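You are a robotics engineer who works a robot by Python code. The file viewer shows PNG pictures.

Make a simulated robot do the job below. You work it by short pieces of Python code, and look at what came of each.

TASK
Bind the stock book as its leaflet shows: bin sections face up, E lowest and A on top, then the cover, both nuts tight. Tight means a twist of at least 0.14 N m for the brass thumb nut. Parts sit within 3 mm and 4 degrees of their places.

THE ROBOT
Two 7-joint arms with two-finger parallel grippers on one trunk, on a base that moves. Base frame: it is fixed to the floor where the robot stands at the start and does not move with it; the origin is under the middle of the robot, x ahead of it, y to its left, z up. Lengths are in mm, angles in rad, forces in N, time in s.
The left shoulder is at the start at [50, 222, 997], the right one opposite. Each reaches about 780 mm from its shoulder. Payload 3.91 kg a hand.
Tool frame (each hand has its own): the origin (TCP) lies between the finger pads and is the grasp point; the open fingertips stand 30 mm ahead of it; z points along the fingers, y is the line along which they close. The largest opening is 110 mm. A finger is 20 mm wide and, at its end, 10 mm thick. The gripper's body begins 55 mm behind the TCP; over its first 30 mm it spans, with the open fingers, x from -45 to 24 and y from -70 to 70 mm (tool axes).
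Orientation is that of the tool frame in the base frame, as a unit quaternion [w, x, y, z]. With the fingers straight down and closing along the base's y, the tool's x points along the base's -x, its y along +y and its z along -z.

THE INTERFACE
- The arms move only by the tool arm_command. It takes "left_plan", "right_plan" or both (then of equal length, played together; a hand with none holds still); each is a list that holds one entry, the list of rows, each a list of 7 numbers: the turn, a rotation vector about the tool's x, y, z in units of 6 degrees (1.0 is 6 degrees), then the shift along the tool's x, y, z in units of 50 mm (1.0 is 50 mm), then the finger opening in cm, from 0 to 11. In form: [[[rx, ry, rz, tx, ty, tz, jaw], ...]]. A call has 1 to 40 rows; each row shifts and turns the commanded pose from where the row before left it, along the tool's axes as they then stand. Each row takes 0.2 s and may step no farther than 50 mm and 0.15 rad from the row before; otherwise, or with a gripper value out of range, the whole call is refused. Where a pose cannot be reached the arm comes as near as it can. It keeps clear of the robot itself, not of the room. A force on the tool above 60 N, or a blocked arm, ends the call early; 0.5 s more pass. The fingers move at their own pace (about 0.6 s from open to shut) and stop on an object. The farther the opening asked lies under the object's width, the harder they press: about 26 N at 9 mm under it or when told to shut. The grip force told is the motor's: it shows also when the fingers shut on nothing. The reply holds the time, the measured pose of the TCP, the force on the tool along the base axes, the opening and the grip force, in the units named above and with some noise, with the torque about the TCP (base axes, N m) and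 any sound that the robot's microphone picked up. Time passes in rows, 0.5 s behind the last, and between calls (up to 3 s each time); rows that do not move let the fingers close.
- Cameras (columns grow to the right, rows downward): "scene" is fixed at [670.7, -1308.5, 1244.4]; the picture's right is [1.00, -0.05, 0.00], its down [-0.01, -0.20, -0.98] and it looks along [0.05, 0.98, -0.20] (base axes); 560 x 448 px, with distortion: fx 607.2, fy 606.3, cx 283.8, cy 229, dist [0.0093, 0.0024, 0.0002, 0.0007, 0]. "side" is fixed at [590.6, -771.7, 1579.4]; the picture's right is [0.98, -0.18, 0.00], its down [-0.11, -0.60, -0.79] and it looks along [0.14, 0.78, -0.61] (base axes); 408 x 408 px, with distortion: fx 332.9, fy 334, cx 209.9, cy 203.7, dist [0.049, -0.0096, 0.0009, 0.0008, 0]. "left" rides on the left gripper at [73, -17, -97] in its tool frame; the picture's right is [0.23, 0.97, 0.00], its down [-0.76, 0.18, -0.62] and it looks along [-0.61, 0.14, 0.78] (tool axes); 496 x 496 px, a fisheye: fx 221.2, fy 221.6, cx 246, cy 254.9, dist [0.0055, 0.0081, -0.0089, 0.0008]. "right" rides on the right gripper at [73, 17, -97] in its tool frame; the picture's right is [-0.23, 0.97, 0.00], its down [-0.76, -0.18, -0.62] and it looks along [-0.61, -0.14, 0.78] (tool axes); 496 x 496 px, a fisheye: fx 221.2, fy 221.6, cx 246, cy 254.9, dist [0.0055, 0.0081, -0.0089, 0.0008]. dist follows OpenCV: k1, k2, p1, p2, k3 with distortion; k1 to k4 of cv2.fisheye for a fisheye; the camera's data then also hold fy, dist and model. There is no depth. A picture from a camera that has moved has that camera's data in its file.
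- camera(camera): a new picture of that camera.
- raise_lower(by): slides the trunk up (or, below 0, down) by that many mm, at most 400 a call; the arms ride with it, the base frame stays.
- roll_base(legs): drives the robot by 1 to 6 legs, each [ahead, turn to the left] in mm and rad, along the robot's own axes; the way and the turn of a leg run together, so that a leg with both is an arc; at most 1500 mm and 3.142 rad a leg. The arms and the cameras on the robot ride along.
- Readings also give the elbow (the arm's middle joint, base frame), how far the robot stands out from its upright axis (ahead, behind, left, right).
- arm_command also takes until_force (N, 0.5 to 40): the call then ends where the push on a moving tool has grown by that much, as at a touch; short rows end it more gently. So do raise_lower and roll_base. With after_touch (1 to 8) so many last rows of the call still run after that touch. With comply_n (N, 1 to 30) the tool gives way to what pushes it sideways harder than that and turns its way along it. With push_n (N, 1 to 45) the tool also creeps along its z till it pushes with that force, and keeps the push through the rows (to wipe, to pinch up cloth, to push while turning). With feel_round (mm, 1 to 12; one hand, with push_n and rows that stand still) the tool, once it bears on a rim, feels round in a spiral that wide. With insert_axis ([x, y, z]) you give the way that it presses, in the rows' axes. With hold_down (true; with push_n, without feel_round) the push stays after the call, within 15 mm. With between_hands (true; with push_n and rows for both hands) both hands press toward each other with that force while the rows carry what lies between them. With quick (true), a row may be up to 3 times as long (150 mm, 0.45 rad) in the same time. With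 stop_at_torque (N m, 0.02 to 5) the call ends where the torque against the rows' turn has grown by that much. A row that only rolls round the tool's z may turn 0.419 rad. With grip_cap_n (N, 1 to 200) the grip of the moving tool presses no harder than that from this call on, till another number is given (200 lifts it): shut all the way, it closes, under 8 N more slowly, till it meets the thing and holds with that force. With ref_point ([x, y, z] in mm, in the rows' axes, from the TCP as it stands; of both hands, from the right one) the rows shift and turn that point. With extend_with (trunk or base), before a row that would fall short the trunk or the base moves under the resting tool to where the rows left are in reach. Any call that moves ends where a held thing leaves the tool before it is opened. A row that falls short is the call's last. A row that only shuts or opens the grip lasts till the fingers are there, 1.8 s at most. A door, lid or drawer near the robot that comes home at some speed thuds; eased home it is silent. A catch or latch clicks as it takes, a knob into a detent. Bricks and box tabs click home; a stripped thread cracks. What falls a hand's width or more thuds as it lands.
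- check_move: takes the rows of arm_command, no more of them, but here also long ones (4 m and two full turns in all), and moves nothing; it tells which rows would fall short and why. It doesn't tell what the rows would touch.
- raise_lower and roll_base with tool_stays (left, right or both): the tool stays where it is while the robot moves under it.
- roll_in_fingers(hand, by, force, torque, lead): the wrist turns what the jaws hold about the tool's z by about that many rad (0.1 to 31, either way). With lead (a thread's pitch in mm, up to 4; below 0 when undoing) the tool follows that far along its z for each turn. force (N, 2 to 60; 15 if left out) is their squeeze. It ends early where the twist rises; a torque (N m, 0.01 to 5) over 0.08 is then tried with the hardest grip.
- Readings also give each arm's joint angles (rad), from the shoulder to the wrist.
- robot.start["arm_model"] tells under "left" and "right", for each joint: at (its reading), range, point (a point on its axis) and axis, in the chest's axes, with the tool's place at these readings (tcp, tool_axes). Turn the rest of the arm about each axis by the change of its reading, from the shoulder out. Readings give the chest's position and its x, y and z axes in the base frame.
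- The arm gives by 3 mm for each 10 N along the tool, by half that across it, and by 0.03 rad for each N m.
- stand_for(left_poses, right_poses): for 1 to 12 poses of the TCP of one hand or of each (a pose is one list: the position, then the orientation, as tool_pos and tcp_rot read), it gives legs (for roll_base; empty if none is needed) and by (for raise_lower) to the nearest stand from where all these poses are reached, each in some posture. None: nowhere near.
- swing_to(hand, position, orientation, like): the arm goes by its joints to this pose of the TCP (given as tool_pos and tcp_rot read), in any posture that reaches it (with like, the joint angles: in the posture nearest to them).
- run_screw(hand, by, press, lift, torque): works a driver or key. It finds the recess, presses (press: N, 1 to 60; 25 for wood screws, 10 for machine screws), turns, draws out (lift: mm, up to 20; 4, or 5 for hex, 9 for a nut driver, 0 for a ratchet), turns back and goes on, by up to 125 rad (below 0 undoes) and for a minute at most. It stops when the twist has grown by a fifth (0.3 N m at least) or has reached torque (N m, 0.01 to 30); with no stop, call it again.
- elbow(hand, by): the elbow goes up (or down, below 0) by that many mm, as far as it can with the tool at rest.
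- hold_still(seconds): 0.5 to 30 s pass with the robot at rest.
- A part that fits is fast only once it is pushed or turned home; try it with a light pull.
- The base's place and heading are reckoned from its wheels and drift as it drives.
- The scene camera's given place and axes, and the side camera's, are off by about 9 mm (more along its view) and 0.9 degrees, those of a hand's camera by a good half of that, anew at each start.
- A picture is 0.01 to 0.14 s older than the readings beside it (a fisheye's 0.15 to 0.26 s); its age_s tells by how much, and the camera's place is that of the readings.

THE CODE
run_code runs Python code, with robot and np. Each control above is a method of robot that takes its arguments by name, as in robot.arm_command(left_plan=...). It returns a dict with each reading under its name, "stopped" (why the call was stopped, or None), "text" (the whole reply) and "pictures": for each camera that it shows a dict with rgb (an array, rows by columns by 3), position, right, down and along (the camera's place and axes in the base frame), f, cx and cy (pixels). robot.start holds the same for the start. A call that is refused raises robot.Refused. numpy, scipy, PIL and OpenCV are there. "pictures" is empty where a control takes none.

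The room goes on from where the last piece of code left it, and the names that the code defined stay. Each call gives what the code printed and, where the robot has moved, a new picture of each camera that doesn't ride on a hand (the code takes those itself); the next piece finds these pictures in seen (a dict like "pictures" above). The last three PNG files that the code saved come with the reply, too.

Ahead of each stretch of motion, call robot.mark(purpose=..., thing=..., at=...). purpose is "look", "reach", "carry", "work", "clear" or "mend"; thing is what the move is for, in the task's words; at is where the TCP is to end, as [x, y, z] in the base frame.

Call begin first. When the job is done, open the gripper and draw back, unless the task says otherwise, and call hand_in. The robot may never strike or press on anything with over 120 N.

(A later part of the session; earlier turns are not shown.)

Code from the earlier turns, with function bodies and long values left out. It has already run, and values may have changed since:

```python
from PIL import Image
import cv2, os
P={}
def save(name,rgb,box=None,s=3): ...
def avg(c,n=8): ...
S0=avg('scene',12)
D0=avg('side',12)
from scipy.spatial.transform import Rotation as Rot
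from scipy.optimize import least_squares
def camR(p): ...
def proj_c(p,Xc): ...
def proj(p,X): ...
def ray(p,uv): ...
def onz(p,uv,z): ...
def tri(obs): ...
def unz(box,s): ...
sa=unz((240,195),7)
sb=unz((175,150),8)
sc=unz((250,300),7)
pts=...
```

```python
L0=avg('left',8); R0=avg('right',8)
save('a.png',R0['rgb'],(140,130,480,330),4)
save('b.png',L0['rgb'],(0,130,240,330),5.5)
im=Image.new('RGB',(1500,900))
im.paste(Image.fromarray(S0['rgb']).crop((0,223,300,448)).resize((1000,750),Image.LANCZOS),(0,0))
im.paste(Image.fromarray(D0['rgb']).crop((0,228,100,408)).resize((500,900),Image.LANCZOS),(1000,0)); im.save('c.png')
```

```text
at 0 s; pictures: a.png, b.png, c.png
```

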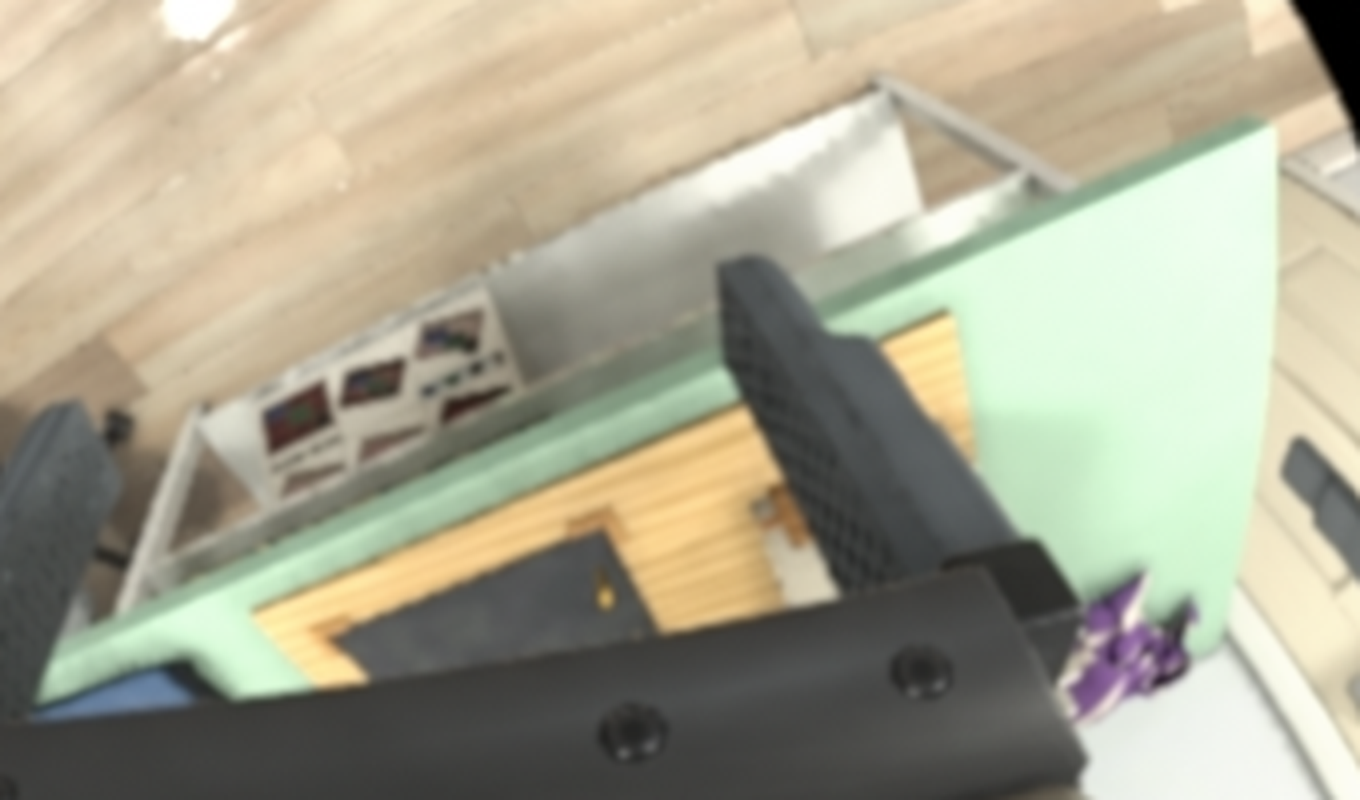

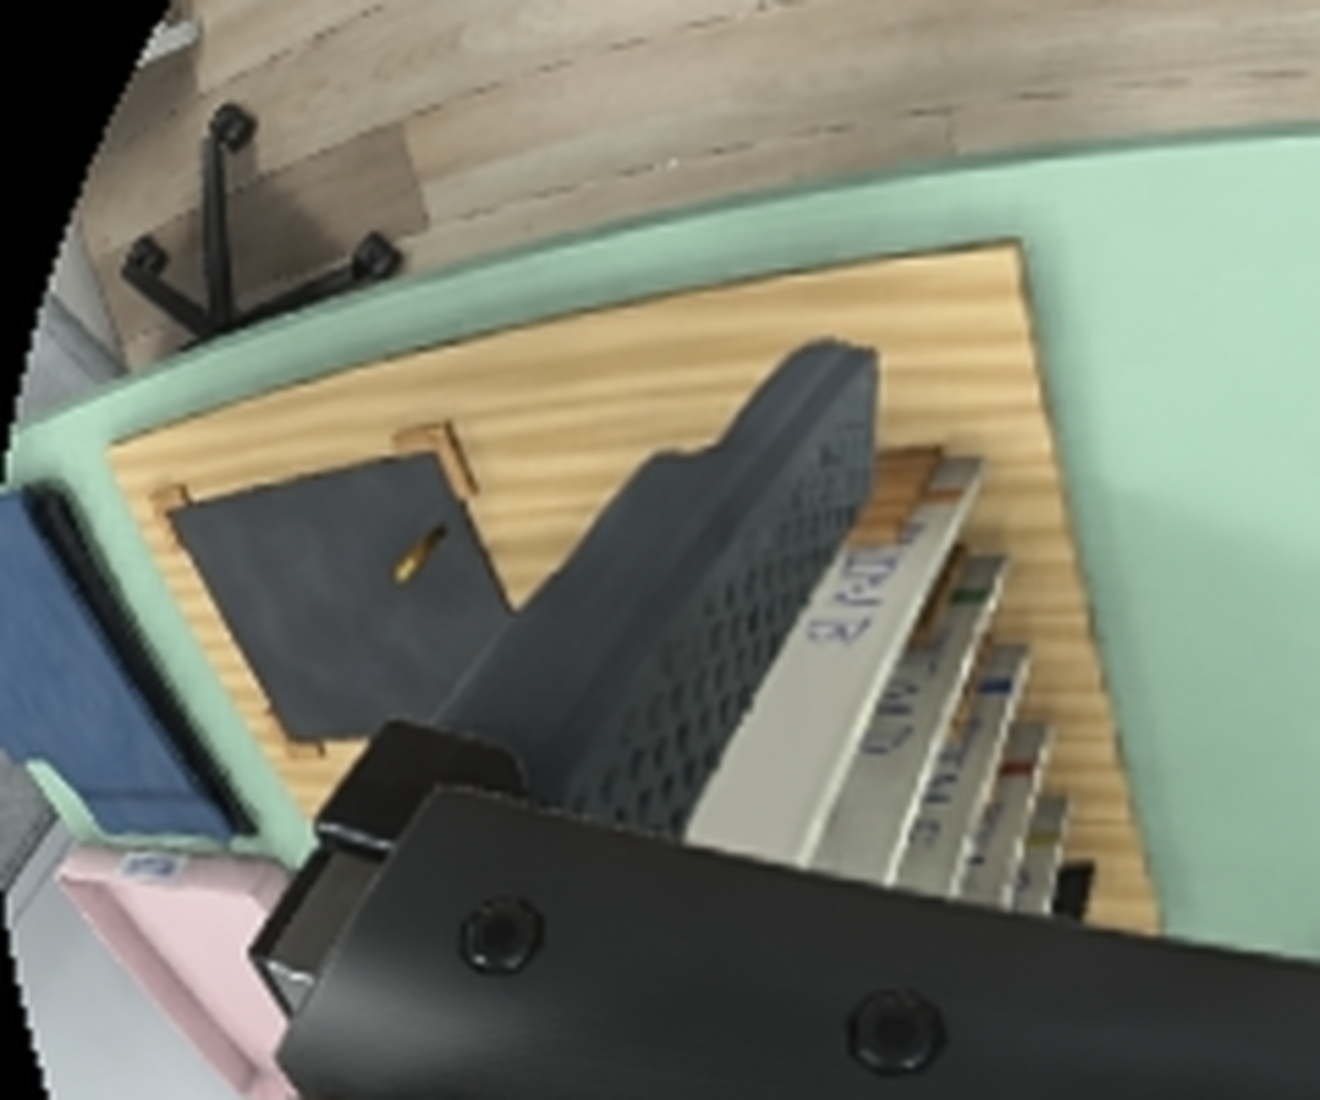

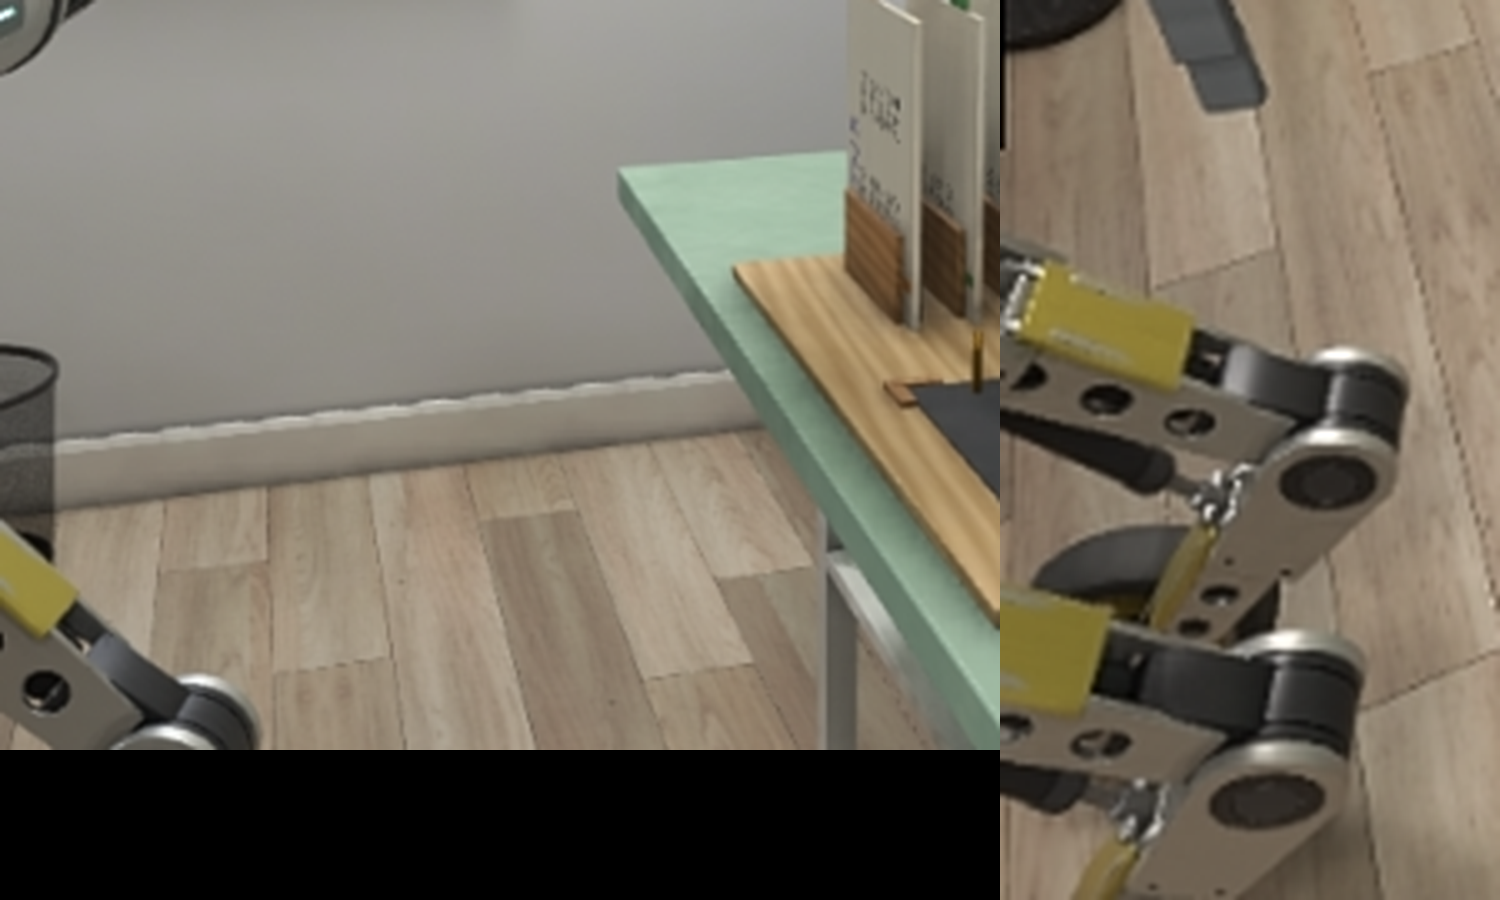

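```python
def q2R(q): return Rot.from_quat([q[1],q[2],q[3],q[0]]).as_matrix()
def R2q(R): 
    q=Rot.from_matrix(R).as_quat(); return [float(q[3]),float(q[0]),float(q[1]),float(q[2])]
def adj(p,e):
    # e: shift (camera axes, mm), turn (camera axes, rad)
    R=camR(p); q=dict(p); q['position']=p['position']+R.T@e[:3]
    R2=(R.T@Rot.from_rotvec(e[3:6]).as_matrix()).T
    q['right'],q['down'],q['along']=R2; return q
sd=unz((150,210),5); sg=unz((40,20),6); dg=unz((0,60),6); ra=unz((140,130),4); lb=unz((0,130),5.5); sl=unz((0,223),10/3); dl=lambda x,y: unz((0,228),5)(x-1000,y)
full=unz((0,0),2)
st=robot.start
TL=np.array(st['left_tool_pos']); TR=np.array(st['right_tool_pos']); RL=q2R(st['left_tcp_rot']); RR=q2R(st['right_tcp_rot'])
obs={k:{'scene':a,'side':b} for k,(a,b) in pts.items()}
obs['post1top'].update(left=lb(400,580),right=ra(606,606)); obs['post1bot'].update(left=lb(442,530))
obs['base_fl'].update(left=lb(432,453),right=ra(604,533))
obs['board_nl']=dict(scene=sl(734,267),side=sd(80,124),left=lb(1018,246),right=ra(949,317))
obs['board_nr']=dict(scene=sc(335,745),side=sd(503,868),left=lb(108,447),right=ra(252,613))
obs['board_fr']=dict(scene=np.array([494.5,377]),side=sd(1094,546))
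obs['base_nl']=dict(scene=sc(448,607),side=sd(533,735),left=lb(170,514),right=ra(328,641))
obs['base_nr']=dict(scene=sc(1047,520),side=sd(795,598),left=lb(296,741))
obs['table_c']=dict(scene=sl(620,168),side=dg(796,778),left=full(713,316),right=ra(1274,127))
obs['B_bf']=dict(left=lb(982,460))
del obs['B_bf']
known=[('scene',TR+RR@[10,-65,30],sg(172,945)),('scene',TR+RR@[-10,-65,30],sg(243,947)),('scene',TR+RR@[10,55,30],sg(293,905)),('scene',TR+RR@[-10,55,30],sg(362,903)),
('scene',TL+RL@[10,-65,30],sg(866,1026)),('scene',TL+RL@[-10,-65,30],sg(917,1026)),('scene',TL+RL@[-10,55,30],sg(946,992)),
('side',TR+RR@[10,-65,30],dg(248,1141)),('side',TR+RR@[-10,-65,30],dg(312,1135)),('side',TR+RR@[10,55,30],dg(324,897)),('side',TR+RR@[-10,55,30],dg(384,890)),
('side',TL+RL@[10,-65,30],dg(777,634)),('side',TL+RL@[-10,-65,30],dg(818,631))]
C0={'scene':S0,'side':D0,'left':L0,'right':R0}; names=list(C0); keys=list(obs)
for c,X,uv in known: print(c,proj(C0[c],X)[0]-uv)
X0=np.array([tri([(C0[c],uv) for c,uv in obs[k].items()])[0] for k in keys])
def res(x):
    E=x[:24].reshape(4,6); X=x[24:].reshape(-1,3); C={n:adj(C0[n],E[i]) for i,n in enumerate(names)}; r=[]
    for k,Xk in zip(keys,X):
        for c,uv in obs[k].items(): r+=list((proj(C[c],Xk)[0]-uv)/0.4)
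    for c,Xk,uv in known: r+=list((proj(C[c],Xk)[0]-uv)/0.6)
    for i,n in enumerate(names):
        s=1 if i<2 else 0.55
        r+=list(E[i]/(s*np.array([5,5,8,.009,.009,.009])))
    return np.array(r)
sol=least_squares(res,np.r_[np.zeros(24),X0.ravel()],loss='soft_l1',x_scale='jac')
E0=sol.x[:24].reshape(4,6); print(E0*[1,1,1,57.3,57.3,57.3]); XB=dict(zip(keys,sol.x[24:].reshape(-1,3)))
C1={n:adj(C0[n],E0[i]) for i,n in enumerate(names)}
d=XB['board_nl']-XB['board_nr']; yaw=np.arctan2(-d[0],d[1]); print(np.degrees(yaw))
Rz=lambda a: Rot.from_rotvec([0,0,a]).as_matrix()
B=Rz(yaw)
for k in keys: print(k,XB[k],B.T@XB[k],[np.round(proj(C1[c],XB[k])[0]-uv,1) for c,uv in obs[k].items()])
print('knee',tri([(C1['side'],dl(1327,480)),(C1['scene'],sl(165,790))]))
print('knee R',tri([(C1['side'],dl(1310,700)),(C1['right'],full(527,135)),(C1['left'],full(368,45))]))
print('knee L',tri([(C1['side'],dl(1350,405)),(C1['right'],full(656,120)),(C1['left'],full(515,58))]))
for uv in [(880,78),(197,408)]: print('shelf foot',B.T@onz(C1['right'],ra(*uv),0))
X=tri([(C1['right'],ra(1025,172)),(C1['scene'],sl(830,555))]); print('shelf',B.T@X[0],X[1])
for uv in [(1105,757),(710,988)]: print('blue',B.T@onz(C1['side'],sd(*uv),790))
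```

```text
scene [-2.03 -4.15]
scene [-1.47 -4.56]
scene [-2.26 -4.3 ]
scene [-2.7  -4.03]
scene [-1.25 -5.19]
scene [-1.05 -5.23]
scene [-1.09 -5.5 ]
side [-3.12  3.88]
side [-1.86  3.36]
side [-2.45  3.02]
side [-2.22  3.09]
side [-0.95  1.71]
side [-0.82  1.6 ]
[[-1.02 -2.2  -1.04  0.5  -0.03 -0.66]
 [ 1.07  7.49 -7.24 -0.03 -0.15  0.38]
 [ 0.18  0.76  2.67 -0.22  0.25 -0.07]
 [ 1.68 -0.01 -1.72 -0.03 -0.    0.06]]
16.005893209458975
post1top [ 741.   -190.52  850.92] [ 659.74 -387.45  850.92] [array([-0. , -0.1]), array([0.3, 0.1]), array([ 0. , -0.8]), array([0.3, 0.4])]
post1bot [ 741.44 -191.33  814.61] [ 659.94 -388.35  814.61] [array([-0.1, -0.3]), array([0.2, 0.3]), array([ 0.2, -0.1])]
post2top [ 817.65 -166.51  850.55] [ 740.04 -385.52  850.55] [array([-0.1,  0. ]), array([ 0.1, -0. ])]
post2bot [ 818.07 -168.48  814.06] [ 739.9  -387.53  814.06] [array([-0.1,  0. ]), array([ 0.1, -0. ])]
nut1 [909.68 -82.99 819.11] [ 851.53 -330.6   819.11] [array([-0.,  0.]), array([ 0., -0.])]
nut2 [ 962.7  -116.88  818.91] [ 893.15 -377.8   818.91] [array([ 0., -0.]), array([-0.,  0.])]
B_tn [ 709.01  -77.16 1011.88] [ 660.24 -269.67 1011.88] [array([-0.1,  0. ]), array([ 0.1, -0. ])]
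B_tf [ 667.23   63.32 1011.74] [ 658.82 -123.12 1011.74] [array([ 0.1, -0. ]), array([-0.1,  0. ])]
B_bn [708.44 -79.18 813.73] [ 659.14 -271.46  813.73] [array([-0.1,  0. ]), array([ 0.2, -0. ])]
D_tn [ 748.36  -64.74 1011.79] [ 701.5  -268.58 1011.79] [array([-0.,  0.]), array([ 0., -0.])]
D_tf [ 707.18   74.18 1012.66] [ 700.22 -123.69 1012.66] [array([ 0., -0.]), array([-0.,  0.])]
E_tf [ 747.05   83.53 1014.02] [ 741.13 -125.69 1014.02] [array([ 0.2, -0. ]), array([-0.2,  0.1])]
A_tn [ 828.04  -43.85 1012.77] [ 783.85 -270.47 1012.77] [array([ 0.1, -0. ]), array([-0.1,  0. ])]
C_tn [ 869.39  -32.96 1012.95] [ 826.6  -271.41 1012.95] [array([-0.1,  0. ]), array([ 0.1, -0. ])]
C_tf [ 828.98  112.15 1011.54] [ 827.77 -120.78 1011.54] [array([ 0., -0.]), array([-0.,  0.])]
cov_tn [ 910.43  -25.73 1015.82] [ 868.05 -275.77 1015.82] [array([-0.1,  0. ]), array([ 0.1, -0. ])]
cov_bn [911.17 -21.6  812.09] [ 869.89 -272.    812.09] [array([-0.,  0.]), array([ 0., -0.])]
base_fl [ 701.41 -185.93  816.5 ] [ 622.95 -372.12  816.5 ] [array([-0.3, -0.4]), array([0.7, 0.1]), array([0.4, 0.3]), array([-0.9, -0.6])]
base_fr [ 849.01 -141.51  815.09] [ 777.07 -370.13  815.09] [array([ 0.1, -0. ]), array([-0.1,  0. ])]
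board_nl [584.69  67.3  807.44] [580.58 -96.53 807.44] [array([0. , 0.2]), array([-0. , -0.1]), array([-0.3,  0.2]), array([ 0.4, -0.4])]
board_nr [ 733.37 -451.01  808.6 ] [ 580.58 -635.74  808.6 ] [array([ 0.1, -0. ]), array([-0.5,  0.2]), array([0.2, 0. ]), array([0.1, 0.8])]
board_fr [1078.99 -348.16  806.31] [ 941.16 -632.18  806.31] [array([ 0.1, -0. ]), array([-0.1,  0. ])]
base_nl [ 763.07 -399.27  816.02] [ 623.39 -594.2   816.02] [array([0.3, 0. ]), array([-0.1, -0.2]), array([-0.3, -0.1]), array([-0. , -0.3])]
base_nr [ 911.73 -355.07  815.99] [ 778.48 -592.7   815.99] [array([-0. ,  0.2]), array([-0.1, -0.1]), array([-0.2,  0.5])]
table_c [469.93 371.77 798.91] [554.22 227.78 798.91] [array([0. , 0.1]), array([-0.3, -0.1]), array([ 0.1, -0.1]), array([-0.2,  0.4])]
knee (array([162.88,  69.96, 409.1 ]), [array([ 0.8, -0.2]), array([-1.3, -0. ])])
knee R (array([ 174.8 , -116.95,  420.98]), [array([-2.3,  1.6]), array([1.9, 1.5]), array([-0.4, -0. ])])
knee L (array([168.34, 118.74, 426.43]), [array([-1.4,  1.2]), array([1.6, 1.1]), array([-0.4,  0. ])])
shelf foot [734.72 216.76   0.  ]
shelf foot [  737.17 -1025.46     0.  ]
shelf [727.95 191.32 436.72] [array([0.2, 0.4]), array([-0.5,  0.4])]
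blue [ 870.4  -709.91  790.  ]
blue [ 641.02 -709.14  790.  ]
at 0 s; pictures: none, as the robot has not moved
```

```python
AM=robot.start['arm_model']
def fk(hand,q):
    m=AM[hand]; R=np.eye(3); t=np.zeros(3); P=[];A=[]
    for i in range(7):
        a=R@np.array(m['axis'][i]); a/=np.linalg.norm(a); p=R@np.array(m['point'][i])+t
        Ri=Rot.from_rotvec(a*(q[i]-m['at'][i])).as_matrix()
        P.append(p);A.append(a)
        R=Ri@R; t=Ri@(t-p)+p
    return R@np.array(m['tcp'])+t, R@np.array(m['tool_axes']).T, np.array(P), np.array(A)
def ik(hand,p,R,q0,it=150,wn=0.15):
    rg=np.array(AM[hand]['range']); q=np.array(q0,float); mid=rg.mean(1); hw=(rg[:,1]-rg[:,0])/2
    for k in range(it):
        pp,RR_,P,A=fk(hand,q); e=np.r_[(p-pp)/200,Rot.from_matrix(R@RR_.T).as_rotvec()]
        J=np.vstack([np.cross(A,pp-P).T/200,A.T]); Ji=J.T@np.linalg.inv(J@J.T+1e-3*np.eye(6))
        s=(q-mid)/hw; g=-s**5
        dq=Ji@e+(np.eye(7)-Ji@J)@g*(wn if k<it-10 else 0); dq*=min(1,0.3/max(1e-9,np.abs(dq).max()))
        q=np.clip(q+dq,rg[:,0],rg[:,1])
    pp,RR_,P,A=fk(hand,q)
    return q,np.linalg.norm(pp-p)+200*np.linalg.norm(Rot.from_matrix(R@RR_.T).as_rotvec()),np.minimum(q-rg[:,0],rg[:,1]-q).min(),P
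def fr(z,x):
    z=np.array(z,float); z/=np.linalg.norm(z); x=np.array(x,float); x-=z*(x@z); x/=np.linalg.norm(x); return np.c_[x,np.cross(z,x),z]
Rg=fr([0,0,-1],[0,-1,0])
def Rp(th): return fr([0,np.cos(th),-np.sin(th)],[-1,0,0])
def Robs(C,z,x):
    R=fr(z,x); return np.array(C)-R@np.array([73,-17,-97]),R
po,Ro=Robs([610,-305,960],[0.36,-0.55,-0.75],[1,0,0]); print(po,po-190*Ro[:,2],po+30*Ro[:,2])
for X in [(660,-387.5,851),(740,-387.5,851),(626,-373,855),(774,-373,855),(774,-577,880),(626,-577,880)]:
    Xt=Ro.T@(np.array(X)-po); Rc=camR(L0)@RL; print(X,proj_c(L0,Rc@(Xt-[73,-17,-97]))[0])
seq=[('E',[742,-197,1018],Rg),('Eup',[742,-197,1085],Rg),('out',[742,-370,1085],Rg),('place',[700,-583,875],Rp(.14)),('back',[700,-630,880],Rp(.14)),('B',[660,-197,1018],Rg),('Bup',[660,-197,1085],Rg),('Bout',[660,-370,1085],Rg),('cov',[869,-197,1018],Rg),('covup',[869,-197,1085],Rg),('nut',[893,-378,840],Rg),('post',[660,-387,880],Rg)]
for u0,v0,zs in [(330,-160,1130),(330,-190,1100),(350,-190,1130)]:
    print(u0,v0,zs); o=np.array([u0,v0,zs]); q=np.array(st['right_joint angles'])
    for n,p,R in seq:
        q,e,m,P=ik('right',np.array(p)-o,R,q,60); print(' ',n,q,round(e,1),round(m,2),P[3]+o)
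    q=np.array(st['left_joint angles']); q[6]+=3
    q,e,m,P=ik('left',po-o,Ro,q,100); print('  obs',q,round(e,1),round(m,2),P[3]+o)
```

```text
[ 576.94 -387.79  875.86] [ 508.35 -283.   1018.74] [ 587.77 -404.33  853.3 ]
(660, -387.5, 851) [248.57 109.63]
(740, -387.5, 851) [272.38  20.92]
(626, -373, 855) [220.97 155.06]
(774, -373, 855) [270.38 -14.99]
(774, -577, 880) [391.92 102.17]
(626, -577, 880) [373.05 209.96]
330 -160 1130
  E [-1.15  2.57  1.47  1.75 -1.27  1.51 -3.  ] 195.3 0.0 [ 618.73 -527.71 1233.96]
  Eup [-1.15  2.57  1.65  1.66 -1.23  1.71 -3.  ] 200.8 0.0 [ 617.25 -527.67 1237.32]
  out [-1.15  2.26  1.66  1.83 -1.27  1.81 -3.  ] 182.7 0.0 [ 567.06 -598.31 1215.28]
  place [-1.15  1.87  0.7   1.04  0.16  1.81 -3.  ] 282.9 0.0 [ 478.63 -662.4  1157.09]
  back [-1.15  1.9   0.7   0.82  0.21  2.01 -3.  ] 296.9 0.0 [ 485.9  -659.39 1160.36]
  B [-1.15  2.57  1.47  2.04 -1.24  1.47 -3.  ] 105.8 0.0 [ 618.67 -527.7  1234.11]
  Bup [-1.15  2.57  1.67  1.95 -1.14  1.67 -3.  ] 109.2 0.0 [ 617.05 -527.71 1237.71]
  Bout [-1.15  2.13  1.75  2.15 -1.16  1.83 -3.  ] 128.8 0.0 [ 537.85 -624.19 1204.12]
  cov [-1.15  2.57  1.48  1.22 -1.25  1.57 -3.  ] 392.4 0.0 [ 618.6  -527.68 1234.29]
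  covup [-1.15  2.57  1.61  1.12 -1.27  1.75 -3.  ] 402.8 0.0 [ 617.63 -527.63 1236.54]
  nut [-1.15  2.49  1.21  1.25 -1.2   1.21 -3.  ] 466.3 0.0 [ 608.91 -548.67 1224.12]
  post [-0.96  2.28  0.6   2.26 -1.55  0.97 -3.  ] 102.4 0.0 [ 554.82 -600.78 1233.12]
  obs [ 1.15 -0.23 -1.73  1.85 -2.64  1.32  2.29] 0.0 0.17 [ 638.43  -25.46 1009.49]
330 -190 1100
  E [-1.15  2.57  1.55  1.68 -1.24  1.59 -3.  ] 230.9 0.0 [ 618.12 -557.62 1205.45]
  Eup [-1.15  2.57  1.71  1.58 -1.2   1.78 -3.  ] 244.2 0.0 [ 616.69 -557.79 1208.4 ]
  out [-1.15  2.38  1.78  1.77 -1.25  1.9  -3.  ] 172.6 0.0 [ 586.83 -604.19 1196.58]
  place [-1.15  1.83  0.72  1.2   0.1   1.69 -3.  ] 238.3 0.0 [ 467.82 -696.37 1122.57]
  back [-1.15  1.86  0.72  0.99  0.13  1.87 -3.  ] 249.4 0.0 [ 474.91 -693.8  1125.75]
  B [-1.15  2.57  1.56  1.96 -1.19  1.53 -3.  ] 144.1 0.0 [ 618.05 -557.62 1205.63]
  Bup [-1.14  2.57  1.71  1.85 -1.09  1.71 -3.  ] 155.0 0.0 [ 615.62 -557.79 1210.72]
  Bout [-1.15  2.27  1.88  2.08 -1.11  1.91 -3.  ] 113.9 0.0 [ 565.39 -628.24 1189.03]
  cov [-1.15  2.57  1.54  1.17 -1.25  1.64 -3.  ] 421.5 0.0 [ 618.17 -557.63 1205.33]
  covup [-1.15  2.57  1.66  1.07 -1.26  1.81 -3.  ] 441.1 0.0 [ 617.2  -557.68 1207.43]
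  nut [-1.15  2.56  1.23  1.25 -1.22  1.25 -3.  ] 421.1 0.0 [ 618.9  -560.89 1198.94]
  post [-1.05  2.27  0.86  2.27 -1.5   1.14 -3.  ] 89.1 0.0 [ 562.   -630.88 1189.58]
  obs [ 1.23 -0.16 -1.69  2.   -2.57  1.38  2.32] 0.0 0.24 [ 653.25  -34.01 1000.29]
350 -190 1130
  E [-1.15  2.57  1.47  1.78 -1.25  1.49 -3.  ] 207.3 0.0 [ 638.7  -557.7  1234.03]
  Eup [-1.15  2.57  1.64  1.7  -1.2   1.68 -3.  ] 211.9 0.0 [ 637.31 -557.67 1237.21]
  out [-1.15  2.31  1.69  1.9  -1.24  1.8  -3.  ] 156.6 0.0 [ 596.14 -618.15 1219.91]
  place [-1.15  1.82  0.66  1.22  0.11  1.68 -3.  ] 265.8 0.0 [ 484.32 -697.6  1150.28]
  back [-1.15  1.84  0.66  1.02  0.14  1.86 -3.  ] 275.9 0.0 [ 490.21 -695.59 1152.93]
  B [-1.15  2.57  1.48  2.05 -1.22  1.43 -3.  ] 128.2 0.0 [ 638.65 -557.69 1234.16]
  Bup [-1.12  2.57  1.63  1.96 -1.09  1.59 -3.  ] 132.3 0.0 [ 633.5  -557.65 1245.3 ]
  Bout [-1.15  2.21  1.78  2.21 -1.12  1.81 -3.  ] 98.3 0.0 [ 574.72 -639.52 1212.27]
  cov [-1.15  2.57  1.48  1.3  -1.25  1.55 -3.  ] 385.1 0.0 [ 638.62 -557.69 1234.23]
  covup [-1.15  2.57  1.61  1.2  -1.25  1.73 -3.  ] 394.3 0.0 [ 637.61 -557.63 1236.6 ]
  nut [-1.15  2.53  1.14  1.35 -1.24  1.15 -3.  ] 412.1 0.0 [ 635.28 -568.61 1225.64]
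  post [-0.95  2.4   0.6   2.33 -1.57  0.9  -3.  ] 68.4 0.0 [ 594.99 -603.95 1249.09]
  obs [ 1.12 -0.17 -1.75  1.99 -2.69  1.4   2.33] 0.0 0.17 [659.2  -37.6  999.86]
at 0 s; pictures: none, as the robot has not moved
```

```python
import time
def rv2R(a,t):
    K=np.array([[0,-a[2],a[1]],[a[2],0,-a[0]],[-a[1],a[0],0]]); return np.eye(3)+np.sin(t)*K+(1-np.cos(t))*K@K
AMn={h:{k:np.array(v,float) for k,v in AM[h].items()} for h in AM}
for h in AMn: AMn[h]['axis']/=np.linalg.norm(AMn[h]['axis'],axis=1)[:,None]
def fk(hand,q):
    m=AMn[hand]; R=np.eye(3); t=np.zeros(3); P=[];A=[]
    for i in range(7):
        a=R@m['axis'][i]; p=R@m['point'][i]+t
        Ri=rv2R(a,q[i]-m['at'][i]); P.append(p);A.append(a)
        R=Ri@R; t=Ri@(t-p)+p
    return R@m['tcp']+t, R@m['tool_axes'].T, np.array(P), np.array(A)
rng=np.random.default_rng(0)
def allik(hand,p,R,n=25):
    rg=AMn[hand]['range']; out=[]
    for i in range(n):
        q,e,m,P=ik(hand,p,R,rng.uniform(rg[:,0],rg[:,1]),70)
        if e<2 and not any(np.abs(q-o_[0]).max()<0.5 for o_ in out): out.append((q,m,P))
    return out
o=np.array([330,-180,1120]); F=np.diag([-1,-1,1.])
t=time.time()
for opt in (1,2):
  for n,p,R in [seq[0],seq[6],seq[3],seq[9]]:
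    print(opt,n)
    for q,m,P in allik('right',np.array(p)-o,R if opt==1 else R@F): print('    ',q,round(m,2),P[3]+o)
print(time.time()-t)
```

```text
1 E
     [ 1.84  0.31 -1.61  1.66  1.83 -1.59 -0.22] 0.42 [ 659.16 -473.47 1197.24]
     [ 2.24  0.19 -2.1   1.66 -0.9   1.22  2.73] 0.27 [ 617.82 -442.63 1295.44]
1 Bup
     [ 2.49  0.25 -2.02  1.87 -0.72  1.26  2.83] 0.17 [ 563.22 -459.01 1348.42]
     [ 2.08  0.34 -1.57  1.87  2.08 -1.59 -0.04] 0.42 [ 630.55 -483.9  1259.73]
1 place
     [ 0.28  0.97 -0.16  0.98  2.35 -1.93 -0.24] 0.07 [ 446.7  -646.41  962.24]
     [ 0.91  1.24 -1.48  0.98 -0.15  1.75  2.54] 0.25 [ 471.67 -677.69 1051.62]
1 covup
     [ 1.98  0.01 -1.83  0.83 -1.1   1.68  2.36] 0.33 [ 654.67 -386.4  1235.25]
     [ 1.9   0.03 -1.63  0.83  1.85 -1.76 -0.75] 0.25 [ 662.13 -389.69 1216.03]
2 E
     [ 2.06  0.27 -1.88  1.66  2.04 -1.38  2.84] 0.16 [ 640.12 -463.36 1252.55]
     [ 1.89  0.3  -1.67  1.66 -1.26  1.54 -0.24] 0.46 [ 655.59 -472.38 1209.99]
2 Bup
     [ 2.38  0.3  -1.9   1.87  2.31 -1.35  2.93] 0.08 [ 584.61 -470.94 1325.87]
     [ 2.16  0.34 -1.66  1.87 -1.01  1.52 -0.08] 0.48 [ 620.1  -482.84 1277.56]
2 place
     [ 0.81  1.24 -1.32  0.98 -0.21  1.76 -0.57] 0.25 [ 467.36 -677.14 1044.18]
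     [ 0.45  1.15 -0.69  0.98 -0.47  1.81 -0.42] 0.19 [ 451.76 -669.03 1007.63]
     [ 0.37  1.1  -0.5   0.98  2.57 -1.84  2.78] 0.16 [ 448.45 -663.48  993.41]
2 covup
     [ 1.95  0.02 -1.74  0.82 -1.18  1.71 -0.77] 0.3 [ 657.96 -388.05 1227.28]
     [ 1.93  0.02 -1.7   0.83  1.92 -1.73  2.38] 0.28 [ 659.62 -388.78 1222.98]
8.473028421401978
at 0 s; pictures: none, as the robot has not moved
```

```python
Rg=fr([0,0,-1],[0,1,0])
def Rp(th): return fr([0,np.cos(th),-np.sin(th)],[1,0,0])
po,Ro=Robs([612,-332,985],[0.44,-0.40,-0.80],[1,0,0]); print(po,po-190*Ro[:,2],po+30*Ro[:,2])
for X in [(660,-387.5,851),(740,-387.5,851),(626,-373,855),(774,-373,855),(774,-577,880),(626,-577,880)]:
    Xt=Ro.T@(np.array(X)-po); Rc=camR(L0)@RL; print(X,proj_c(L0,Rc@(Xt-[73,-17,-97]))[0])
def slerp(Ra,Rb,s): return Ra@Rot.from_rotvec(s*Rot.from_matrix(Ra.T@Rb).as_rotvec()).as_matrix()
Rm=slerp(Rg,Rp(.14),0.5)
seq=[('E',[742,-197,1018],Rg),('Eup',[742,-197,1085],Rg),('out',[742,-360,1085],Rg),('mid',np.array([720,-385,885])-Rm[:,2]*200,Rm),('place',[700,-583,875],Rp(.14)),('back',[700,-630,880],Rp(.14)),('mid',np.array([720,-385,885])-Rm[:,2]*240,Rm),('Bout',[660,-360,1085],Rg),('Bup',[660,-197,1085],Rg),('B',[660,-197,1018],Rg),('cov',[869,-197,1018],Rg),('covup',[869,-197,1085],Rg),('nut',[893,-378,840],Rg),('post',[660,-387,880],Rg)]
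for sh,hd,zs in [((395,-392),10,1100),((400,-400),12,1090)]:
    H=Rz(np.radians(hd)); o=np.r_[sh,zs]-H@[50,-222,0]; print(o,B@o,hd); q=np.array([1.89,0.3,-1.67,1.66,-1.26,1.54,-0.24])
    for n,p,R in seq:
        q,e,m,P=ik('right',H.T@(np.array(p)-o),H.T@R,q,40); print(' ',n,q,round(e,1),round(m,2),H@P[3]+o)
    for q,m,P in allik('left',H.T@(po-o),H.T@Ro): print('  obs',q,round(m,2),H@P[3]+o,P[5])
def row_between(p0,R0,p1,R1,jaw):
    return list(Rot.from_matrix(R0.T@R1).as_rotvec()/np.radians(6))+list(R0.T@(np.array(p1)-p0)/50)+[jaw]
ch=np.array(st['chest position'])
r=robot.check_move(left_plan=[[row_between(TL,RL,H.T@(po-o)+ch,H.T@Ro,0)]]); print(r['text'])
r=robot.check_move(right_plan=[[row_between(TR,RR,H.T@(np.array([742,-230,1090])-o)+ch,H.T@Rg,3)]]); print(r['text'])
```

```text
[ 589.31 -400.54  885.93] [ 505.45 -324.3  1038.42] [ 602.56 -412.58  861.85]
(660, -387.5, 851) [223.73 131.65]
(740, -387.5, 851) [248.28  43.88]
(626, -373, 855) [193.75 175.6 ]
(774, -373, 855) [244.31   8.64]
(774, -577, 880) [394.92 113.99]
(626, -577, 880) [379.21 229.43]
[ 307.21 -182.06 1100.  ] [ 345.5   -90.29 1100.  ] 10
  E [ 1.99  0.51 -1.75  1.72 -1.21  1.55 -0.22] 0.0 0.46 [ 661.26 -474.1  1206.72]
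  Eup [ 2.14  0.47 -1.76  1.61 -1.06  1.64 -0.29] 0.0 0.37 [ 644.19 -466.99 1245.95]
  out [ 2.2   0.96 -1.78  1.82 -1.14  1.78 -0.52] 0.0 0.23 [ 586.76 -593.8  1207.57]
  mid [ 1.84  1.24 -1.72  1.2  -0.77  1.89 -0.6 ] 0.0 0.12 [ 552.25 -644.2  1127.38]
  place [ 0.91  1.47 -1.62  1.06  0.01  1.75 -0.69] 0.0 0.25 [ 484.94 -674.83 1068.2 ]
  back [ 0.76  1.38 -1.42  0.76 -0.03  1.97 -0.67] 0.0 0.04 [ 498.51 -666.98 1047.47]
  mid [ 1.86  1.17 -1.67  1.   -0.8   2.01 -0.64] 8.9 0.0 [ 568.04 -632.4  1136.71]
  Bout [ 2.22  1.08 -1.65  2.13 -1.04  1.82 -0.29] 0.0 0.19 [ 563.24 -619.71 1194.43]
  Bup [ 2.2   0.52 -1.68  1.9  -0.99  1.6  -0.04] 0.0 0.41 [ 632.17 -483.66 1256.12]
  B [ 2.06  0.54 -1.72  2.02 -1.15  1.49  0.03] 0.0 0.5 [ 650.81 -485.13 1222.13]
  cov [ 1.89  0.3  -1.78  1.07 -1.25  1.62 -0.65] 0.0 0.39 [ 679.41 -413.67 1187.41]
  covup [ 2.01  0.24 -1.8   0.93 -1.16  1.73 -0.73] 0.0 0.28 [ 667.62 -396.62 1221.03]
  nut [ 1.52  0.74 -1.74  1.22 -1.54  1.37 -0.92] 0.0 0.63 [ 656.85 -534.4  1085.61]
  post [ 1.51  1.29 -1.63  2.33 -1.66  1.5  -0.35] 0.0 0.18 [ 544.24 -650.39 1092.99]
[ 304.94 -193.25 1090.  ] [ 346.4  -101.67 1090.  ] 12
  E [ 2.01  0.51 -1.75  1.71 -1.19  1.57 -0.2 ] 0.0 0.44 [ 666.09 -475.4  1201.96]
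  Eup [ 2.17  0.47 -1.76  1.59 -1.04  1.66 -0.27] 0.0 0.35 [ 648.42 -467.87 1240.68]
  out [ 2.23  0.96 -1.79  1.82 -1.12  1.8  -0.49] 0.0 0.21 [ 594.71 -596.98 1201.14]
  mid [ 1.86  1.29 -1.7   1.24 -0.77  1.89 -0.54] 0.0 0.11 [ 554.57 -653.93 1116.74]
  place [ 0.94  1.54 -1.66  1.15  0.03  1.71 -0.7 ] 0.0 0.29 [ 483.12 -686.11 1071.94]
  back [ 0.74  1.48 -1.45  0.89  0.02  1.91 -0.69] 0.0 0.1 [ 494.89 -680.98 1056.29]
  mid [ 1.87  1.22 -1.62  1.05 -0.81  2.01 -0.58] 11.9 0.0 [ 570.27 -642.72 1124.36]
  Bout [ 2.25  1.08 -1.64  2.12 -1.01  1.84 -0.25] 0.0 0.17 [ 574.4  -621.52 1187.91]
  Bup [ 2.22  0.52 -1.68  1.88 -0.97  1.62 -0.02] 0.0 0.39 [ 637.1  -483.68 1250.64]
  B [ 2.08  0.54 -1.72  2.   -1.12  1.51  0.05] 0.0 0.5 [ 655.91 -485.44 1217.43]
  cov [ 1.91  0.32 -1.79  1.07 -1.24  1.64 -0.64] 0.0 0.37 [ 683.09 -416.34 1182.72]
  covup [ 2.03  0.25 -1.81  0.91 -1.15  1.75 -0.71] 0.0 0.26 [ 670.53 -398.02 1215.71]
  nut [ 1.55  0.77 -1.74  1.26 -1.53  1.39 -0.88] 0.0 0.62 [ 661.77 -543.   1081.25]
  post [ 1.55  1.3  -1.63  2.36 -1.63  1.52 -0.3 ] 0.0 0.16 [ 554.71 -655.22 1086.53]
left hand would fall short: row 1 (row 1: joint 2 at its end (1 is at the shoulder); short by 110.0 mm and 0.559 rad; another posture of the arm reaches the last pose; with extend_with the robot looks for a place from which the rows are in reach)
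every row is in reach
at 0 s; pictures: scene, side
```

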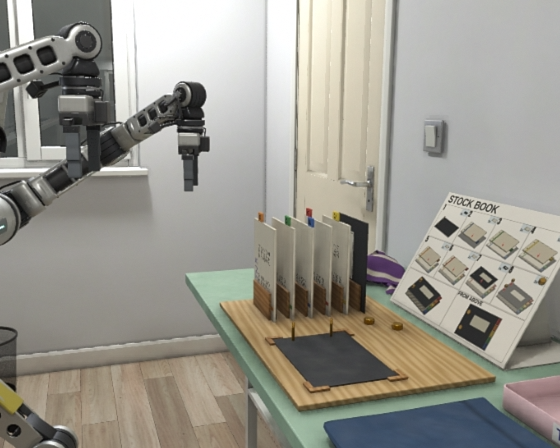

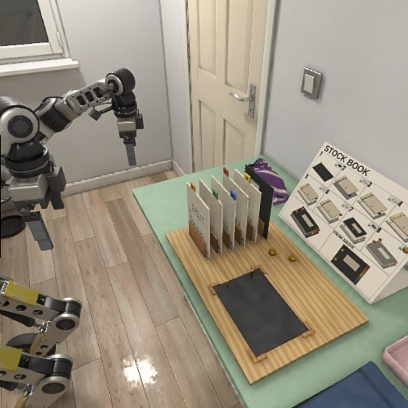

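```python
from scipy.optimize import minimize
RcL=camR(L0)@RL; RcR=camR(R0)@RR
import itertools
hp=[(x,y,z) for x in (-45,24) for y in (-66,0,66) for z in (-55,-120)]+[(x,y,30) for x in(-10,10) for y in (-12,12)]+[(73+a,-17+b,-105+c) for a,b,c in [(20,0,0),(0,20,0),(0,-20,0),(0,0,20),(14,0,14),(14,0,-14)]]+[(45*np.cos(a),45*np.sin(a),z) for a in np.arange(0,6.28,0.785) for z in (-140,-190,-225)]
hp=np.array(hp,float)
def boxd(P,lo,hi):
    d=np.maximum(np.array(lo)-P,P-np.array(hi)); return np.linalg.norm(np.maximum(d,0),axis=1)+np.minimum(d.max(1),0)
o=np.array([340,-190,1090.])
obst=[((652,-360,800),(900,-115,1120)),((624,-700,800),(900,-370,1120)),((575,-640,700),(950,-90,812)),((550,-900,750),(1100,230,800)),((588,-450,1070),(900,-100,1300)),((200,o[1]-150,800),(o[0]+125,o[1]+150,1250)),((300,o[1]-300,1020),(o[0]+125,o[1],1250))]
def cost(x,verb=False):
    R=Rot.from_rotvec(x[3:]).as_matrix(); C=x[:3]*100; p=C-R@[73,-17,-97]; P=p+hp@R.T; c=0
    cl=[boxd(P,*b).min() for b in obst]; c+=sum(max(0,18-d)**2 for d in cl)*0.5
    for j,X in enumerate([(660,-387.5,853),(740,-387.5,853),(626,-373,855),(774,-373,855)]):
        d=np.array(X)-C; n=np.linalg.norm(d); dt=R.T@d; uv=proj_c(L0,RcL@dt)[0]
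        if j<2: c+=n/np.sqrt(max(.05,-d[2]/n))
        c+=max(0,np.hypot(*(uv-[246,255]))-(195 if j<2 else 225))**2*.2
        ax=np.degrees(np.arctan2(-dt[0],dt[2])); ay=np.degrees(np.arctan2(dt[1],dt[2]))
        c+=max(0,ax-40)**2*2
        if j<3: c+=max(0,min(ax-18,ay+10,30-ay))**2*2
        if verb: print(uv,round(n),round(np.degrees(np.arcsin(-d[2]/n))),round(ax),round(ay))
    w=p-190*R[:,2]; c+=max(0,-265-w[1])**2*.1
    if verb: print('C',C,'tcp',p,'wrist',w,'z',R[:,2],'x',R[:,0],'clear',np.round(cl))
    return c
out=[]
for z,x in [([.2,-.93,-.3],[0,0,1]),([.36,-.55,-.75],[1,0,0]),([.3,-.7,-.5],[1,0,1]),([.3,-.1,-.9],[0,-1,0])]:
    s=minimize(cost,np.r_[6.0,-3.0,9.8,Rot.from_matrix(fr(z,x)).as_rotvec()],method='Nelder-Mead',options=dict(maxfev=2500,initial_simplex=None)); print(s.fun); cost(s.x,True); out.append(s.x)
    R=Rot.from_rotvec(s.x[3:]).as_matrix(); p=s.x[:3]*100-R@[73,-17,-97]
    for q,m,P in allik('left',p-o,R,10): print('    ',q,round(m,2),P[3]+o)
```

```text
416.50315725046175
[139.39 204.05] 149 61 30 -24
[ 69.32 165.01] 200 41 21 -42
[169.75 247.99] 134 74 40 -15
[ 39.88 167.48] 225 35 22 -50
C [ 588.77 -371.39  983.35] tcp [ 585.29 -391.81  862.53] wrist [ 534.42 -265.69  995.22] z [ 0.27 -0.66 -0.7 ] x [ 0.18 -0.68  0.71] clear [15. 17. 22. 34. 37. 17. 18.]
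     [ 1.32 -0.09 -1.77  2.02 -2.58  1.12  1.06] 0.28 [ 674.43  -13.95 1012.79]
528.2593941238827
[288.82 151.4 ] 187 42 9 13
[332.85  82.3 ] 219 35 -12 18
[258.21 179.93] 171 46 18 8
[343.36  48.74] 230 32 -22 18
C [ 620.42 -253.95  977.98] tcp [ 587.7  -345.76  903.63] wrist [ 532.5  -250.99 1058.78] z [ 0.29 -0.5  -0.82] x [0.91 0.42 0.07] clear [16. 15. 60. 72. 17. 17. 17.]
     [ 1.31 -0.06 -1.55  2.13  0.82 -1.46 -0.58] 0.34 [ 676.24   -4.55 1014.46]
     [ 1.27 -0.06 -1.53  2.13 -2.34  1.49  2.53] 0.34 [ 673.23   -4.95 1004.03]
     [ 1.84 -0.12 -1.82  2.13  0.99 -1.02 -0.22] 0.28 [ 673.68  -22.39 1164.43]
416.5031582111023
[139.39 204.06] 149 61 30 -24
[ 69.32 165.02] 200 41 21 -42
[169.75 248.  ] 134 74 40 -15
[ 39.88 167.48] 225 35 22 -50
C [ 588.77 -371.39  983.36] tcp [ 585.29 -391.81  862.54] wrist [ 534.42 -265.69  995.22] z [ 0.27 -0.66 -0.7 ] x [ 0.18 -0.68  0.71] clear [15. 17. 22. 34. 37. 17. 18.]
     [ 1.29 -0.08 -1.75  2.02  0.55 -1.13 -2.11] 0.32 [ 672.18  -12.21 1004.  ]
     [ 1.25 -0.08 -1.73  2.02 -2.59  1.15  0.99] 0.27 [669.3  -10.56 994.31]
416.50316859927193
[139.42 204.01] 149 61 30 -24
[ 69.34 164.98] 200 41 21 -42
[169.77 247.95] 134 74 40 -15
[ 39.89 167.45] 225 35 22 -50
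C [ 588.77 -371.37  983.35] tcp [ 585.29 -391.78  862.53] wrist [ 534.42 -265.67  995.23] z [ 0.27 -0.66 -0.7 ] x [ 0.18 -0.68  0.71] clear [15. 17. 22. 34. 37. 17. 18.]
     [ 1.31 -0.09 -1.76  2.02 -2.58  1.12  1.05] 0.28 [ 674.01  -13.58 1011.04]
     [ 1.31 -0.09 -1.76  2.02  0.56 -1.12 -2.09] 0.31 [ 673.78  -13.36 1010.11]
at 0 s; pictures: none, as the robot has not moved
```

```python
def ik_el(hand,p,R,q0,ez):
    rg=AMn[hand]['range']
    def f(q):
        pp,R_,P,A=fk(hand,q); return np.r_[pp-p,200*Rot.from_matrix(R@R_.T).as_rotvec(),0.3*(P[3][2]-ez)]
    s=least_squares(f,np.clip(q0,rg[:,0]+1e-3,rg[:,1]-1e-3),bounds=(rg[:,0],rg[:,1])); return s.x,np.abs(s.fun).max(),fk(hand,s.x)[2]
o=np.array([338,-185,1090.])
po,Ro=Robs([590,-366,983],[0.28,-0.66,-0.70],[0.18,-0.68,0.71]); print(po)
def segd(K,a,b):
    t=np.clip((K-a)@(b-a)/((b-a)@(b-a)),0,1); return np.linalg.norm(a+t*(b-a)-K)
for ez in (1000,950,920,900,880):
    q,e,P=ik_el('left',po-o,Ro,[1.3,-.09,-1.76,2.02,-2.58,1.12,1.05],ez-o[2]); print(ez,q,round(e,2),P[3]+o,segd(np.array([657,-123]),(P[3]+o)[:2],(P[5]+o)[:2]))
ppre=po+[-15,25,40]
qL,e,P=ik_el('left',ppre-o,Ro,q,905-o[2]); print(qL,e,P[3]+o,P[5]+o)
q=np.array([1.89,0.3,-1.67,1.66,-1.26,1.54,-0.24])
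seq[5]=('back',[700,-625,885],Rp(.2)); seq[6]=('mid',np.array([720,-385,900])-Rm[:,2]*200,Rm)
for n,p,R in seq:
    q,e,m,P=ik('right',np.array(p)-o,R,q,40); print(' ',n,q,round(e,1),round(m,2),P[3]+o)
pRpre=np.array([742,-197,1115.])
qR,e,m,P=ik('right',pRpre-o,Rg,np.array([2.1,0.3,-1.67,1.66,-1.26,1.54,-0.24]),60); print(qR,e,m,P[3]+o)
def drive(legs,x):
    x=np.array(x,float)
    for l,a in legs:
        c=l if abs(a)<1e-9 else l*np.sin(a/2)/(a/2); x+=[c*np.cos(x[2]+a/2),c*np.sin(x[2]+a/2),a]
    return x
tgt=np.r_[(B@o)[:2],yaw]; x0=st['robot x, y, heading']
s=least_squares(lambda z:(drive([(z[0],z[1]),(z[0]*abs(z[2]/z[1]),z[2]),(70,0)],x0)-tgt)*[1,1,300],[150,-.8,1.1]).x
legs=[[s[0],s[1]],[s[0]*abs(s[2]/s[1]),s[2]],[70,0]]; print(tgt,legs)
```

```text
[ 587.97 -385.84  862.05]
1000 [ 1.27 -0.08 -1.74  2.02 -2.59  1.15  1.  ] 0.0 [ 669.22   -5.33 1000.  ] 43.95641971773546
950 [ 1.08 -0.06 -1.62  2.02 -2.64  1.24  0.82] 0.0 [648.87   0.61 950.  ] 56.861169796476936
920 [ 0.96 -0.05 -1.55  2.02 -2.69  1.3   0.7 ] 0.0 [630.47   1.11 920.  ] 67.47574317405356
900 [ 0.87 -0.06 -1.49  2.02 -2.72  1.34  0.62] 0.0 [614.93  -0.16 900.  ] 76.2799895246686
880 [ 0.77 -0.07 -1.43  2.02 -2.76  1.38  0.52] 0.0 [596.01  -3.1  880.  ] 87.01317496649573
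[ 0.89 -0.05 -1.42  2.17 -2.67  1.5   0.63] 3.398639207770286e-13 [619.37   2.06 905.  ] [ 519.9  -235.75 1034.84]
  E [ 2.02  0.28 -1.72  1.64 -1.15  1.53 -0.25] 0.0 0.48 [ 652.22 -471.27 1212.7 ]
  Eup [ 2.17  0.25 -1.72  1.52 -1.    1.61 -0.33] 0.0 0.39 [ 632.19 -462.93 1251.99]
  out [ 2.21  0.74 -1.77  1.77 -1.07  1.71 -0.55] 0.0 0.3 [ 578.23 -592.52 1225.8 ]
  mid [ 1.85  1.03 -1.75  1.19 -0.7   1.85 -0.59] 0.0 0.15 [ 552.15 -652.55 1132.76]
  place [ 1.03  1.34 -1.57  1.14 -0.12  1.7  -0.56] 0.0 0.3 [ 462.39 -692.58 1045.31]
  back [ 0.98  1.32 -1.44  0.97 -0.22  1.84 -0.52] 0.0 0.17 [ 466.01 -690.99 1041.52]
  mid [ 1.78  1.03 -1.6   1.17 -0.75  1.91 -0.53] 0.0 0.09 [ 555.43 -651.44 1125.9 ]
  Bout [ 2.23  0.87 -1.65  2.07 -0.99  1.74 -0.33] 0.0 0.27 [ 552.38 -621.4  1216.76]
  Bup [ 2.23  0.32 -1.64  1.82 -0.93  1.56 -0.09] 0.0 0.44 [ 617.27 -482.28 1265.42]
  B [ 2.1   0.33 -1.69  1.94 -1.08  1.45 -0.01] 0.0 0.55 [ 638.54 -483.77 1232.61]
  cov [ 1.91  0.06 -1.76  0.96 -1.2   1.63 -0.69] 0.0 0.38 [ 670.92 -405.62 1184.47]
  covup [ 2.02 -0.01 -1.77  0.78 -1.12  1.75 -0.78] 0.0 0.26 [ 657.94 -384.49 1214.87]
  nut [ 1.55  0.51 -1.76  1.18 -1.51  1.38 -0.91] 0.0 0.62 [ 656.99 -535.86 1081.95]
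  post [ 1.62  1.04 -1.71  2.31 -1.61  1.48 -0.31] 0.0 0.2 [ 554.73 -654.46 1096.22]
[ 2.23  0.23 -1.73  1.45 -0.94  1.66 -0.38] 3.402912642031346e-13 0.3497677313266503 [ 621.97 -456.89 1268.22]
[375.91 -84.63   0.28] [[np.float64(145.31884079979125), np.float64(-0.8186784787617272)], [np.float64(194.72810817908064), np.float64(1.0970340149893887)], [70, 0]]
at 0 s; pictures: none, as the robot has not moved
```

```python
for hand,qa,qb in [('left',st['left_joint angles'],qL),('right',st['right_joint angles'],qR)]:
    print(hand,[np.round(fk(hand,np.array(qa)*(1-s)+qb*s)[0]).tolist() for s in np.linspace(0,1,6)])
def show(r,h=('left','right')):
    print('t',r.get('clock'),'stopped',r['stopped'],'chest',r['chest position'],r['robot x, y, heading'])
    for a in h: print(' ',a,r[a+'_tool_pos'],r[a+'_tcp_rot'],'F',r[a+'_force'],'M',r[a+'_moment'],'gap',r[a+'_finger_gap'],r[a+'_finger_force'],'\n     q',r[a+'_joint angles'],'el',r[a+'_elbow'])
robot.mark(purpose='reach',thing='bin section E',at=[371,-233,1262])
r=robot.raise_lower(by=92); show(r)
ch=np.array(r['chest position'])
robot.mark(purpose='look',thing='posts of the stock book',at=list(map(float,ppre-o+ch)))
r=robot.swing_to(hand='left',position=list(map(float,ppre-o+ch)),orientation=R2q(Ro),like=list(map(float,qL))); show(r); print(r['text'])
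```

```text
left [[512.0, 164.0, 101.0], [526.0, 111.0, -30.0], [499.0, 43.0, -141.0], [433.0, -39.0, -217.0], [336.0, -120.0, -237.0], [235.0, -176.0, -188.0]]
right [[371.0, -233.0, 173.0], [319.0, -428.0, 158.0], [341.0, -467.0, 44.0], [428.0, -328.0, -0.0], [440.0, -126.0, 28.0], [404.0, -12.0, 25.0]]
t 1.7 stopped None chest [-0.5, -0.7, 1089.0] [0.5, 1.4, 0.001]
  left [511.6, 164.0, 1189.0] [-0.001, -0.001, 1.0, 0.0] F [0.9, -0.1, -0.1] M [0.02, -0.06, 0.03] gap 110.0 0.0 
     q [2.171, 0.316, -1.665, 0.862, -1.18, 2.007, -2.532] el [290.4, 297.9, 1249.2]
  right [372.1, -233.3, 1262.2] [0.001, 0.0, 1.0, 0.0] F [-0.4, 0.9, 0.7] M [0.02, -0.01, -0.02] gap 109.9 0.1 
     q [-0.361, 2.56, 0.949, 1.332, -0.691, 1.972, -2.527] el [151.8, -370.2, 1328.3]
t 5.9 stopped None chest [-0.6, -0.7, 1089.5] [0.5, 1.4, 0.001]
  left [233.8, -176.3, 900.8] [0.198, 0.742, -0.547, 0.334] F [0.4, 0.5, -0.5] M [-0.01, -0.02, 0.0] gap 110.0 0.1 
     q [0.967, -0.042, -1.461, 2.171, -2.634, 1.459, 0.707] el [297.1, 191.0, 918.2]
  right [372.0, -233.1, 1262.5] [0.001, 0.0, 1.0, 0.0] F [0.2, 0.0, -1.5] M [0.0, 0.02, -0.01] gap 109.9 0.0 
     q [-0.363, 2.56, 0.951, 1.333, -0.691, 1.972, -2.525] el [151.8, -370.2, 1328.3]
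clock: 5.9
left_tool_pos: [233.8, -176.3, 900.8]
left_tcp_rot: [0.198, 0.742, -0.547, 0.334]
left_force: [0.4, 0.5, -0.5]
left_moment: [-0.01, -0.02, 0.0]
left_finger_gap: 110.0
left_finger_force: 0.1
left_joint angles: [0.967, -0.042, -1.461, 2.171, -2.634, 1.459, 0.707]
left_elbow: [297.1, 191.0, 918.2]
right_tool_pos: [372.0, -233.1, 1262.5]
right_tcp_rot: [0.001, 0.0, 1.0, 0.0]
right_force: [0.2, 0.0, -1.5]
right_moment: [0.0, 0.02, -0.01]
right_finger_gap: 109.9
right_finger_force: 0.0
right_joint angles: [-0.363, 2.56, 0.951, 1.333, -0.691, 1.972, -2.525]
right_elbow: [151.8, -370.2, 1328.3]
trunk travel left (down, up): [-331.0, 151.0]
robot x, y, heading: [0.5, 1.4, 0.001]
stands out: [419.0, 293.0, 293.0, 446.0]
chest position: [-0.6, -0.7, 1089.5]
chest axes: [[1.0, 0.0, 0.0], [0.0, 1.0, 0.0], [0.0, 0.0, 1.0]]
at 6 s; pictures: scene, side
```

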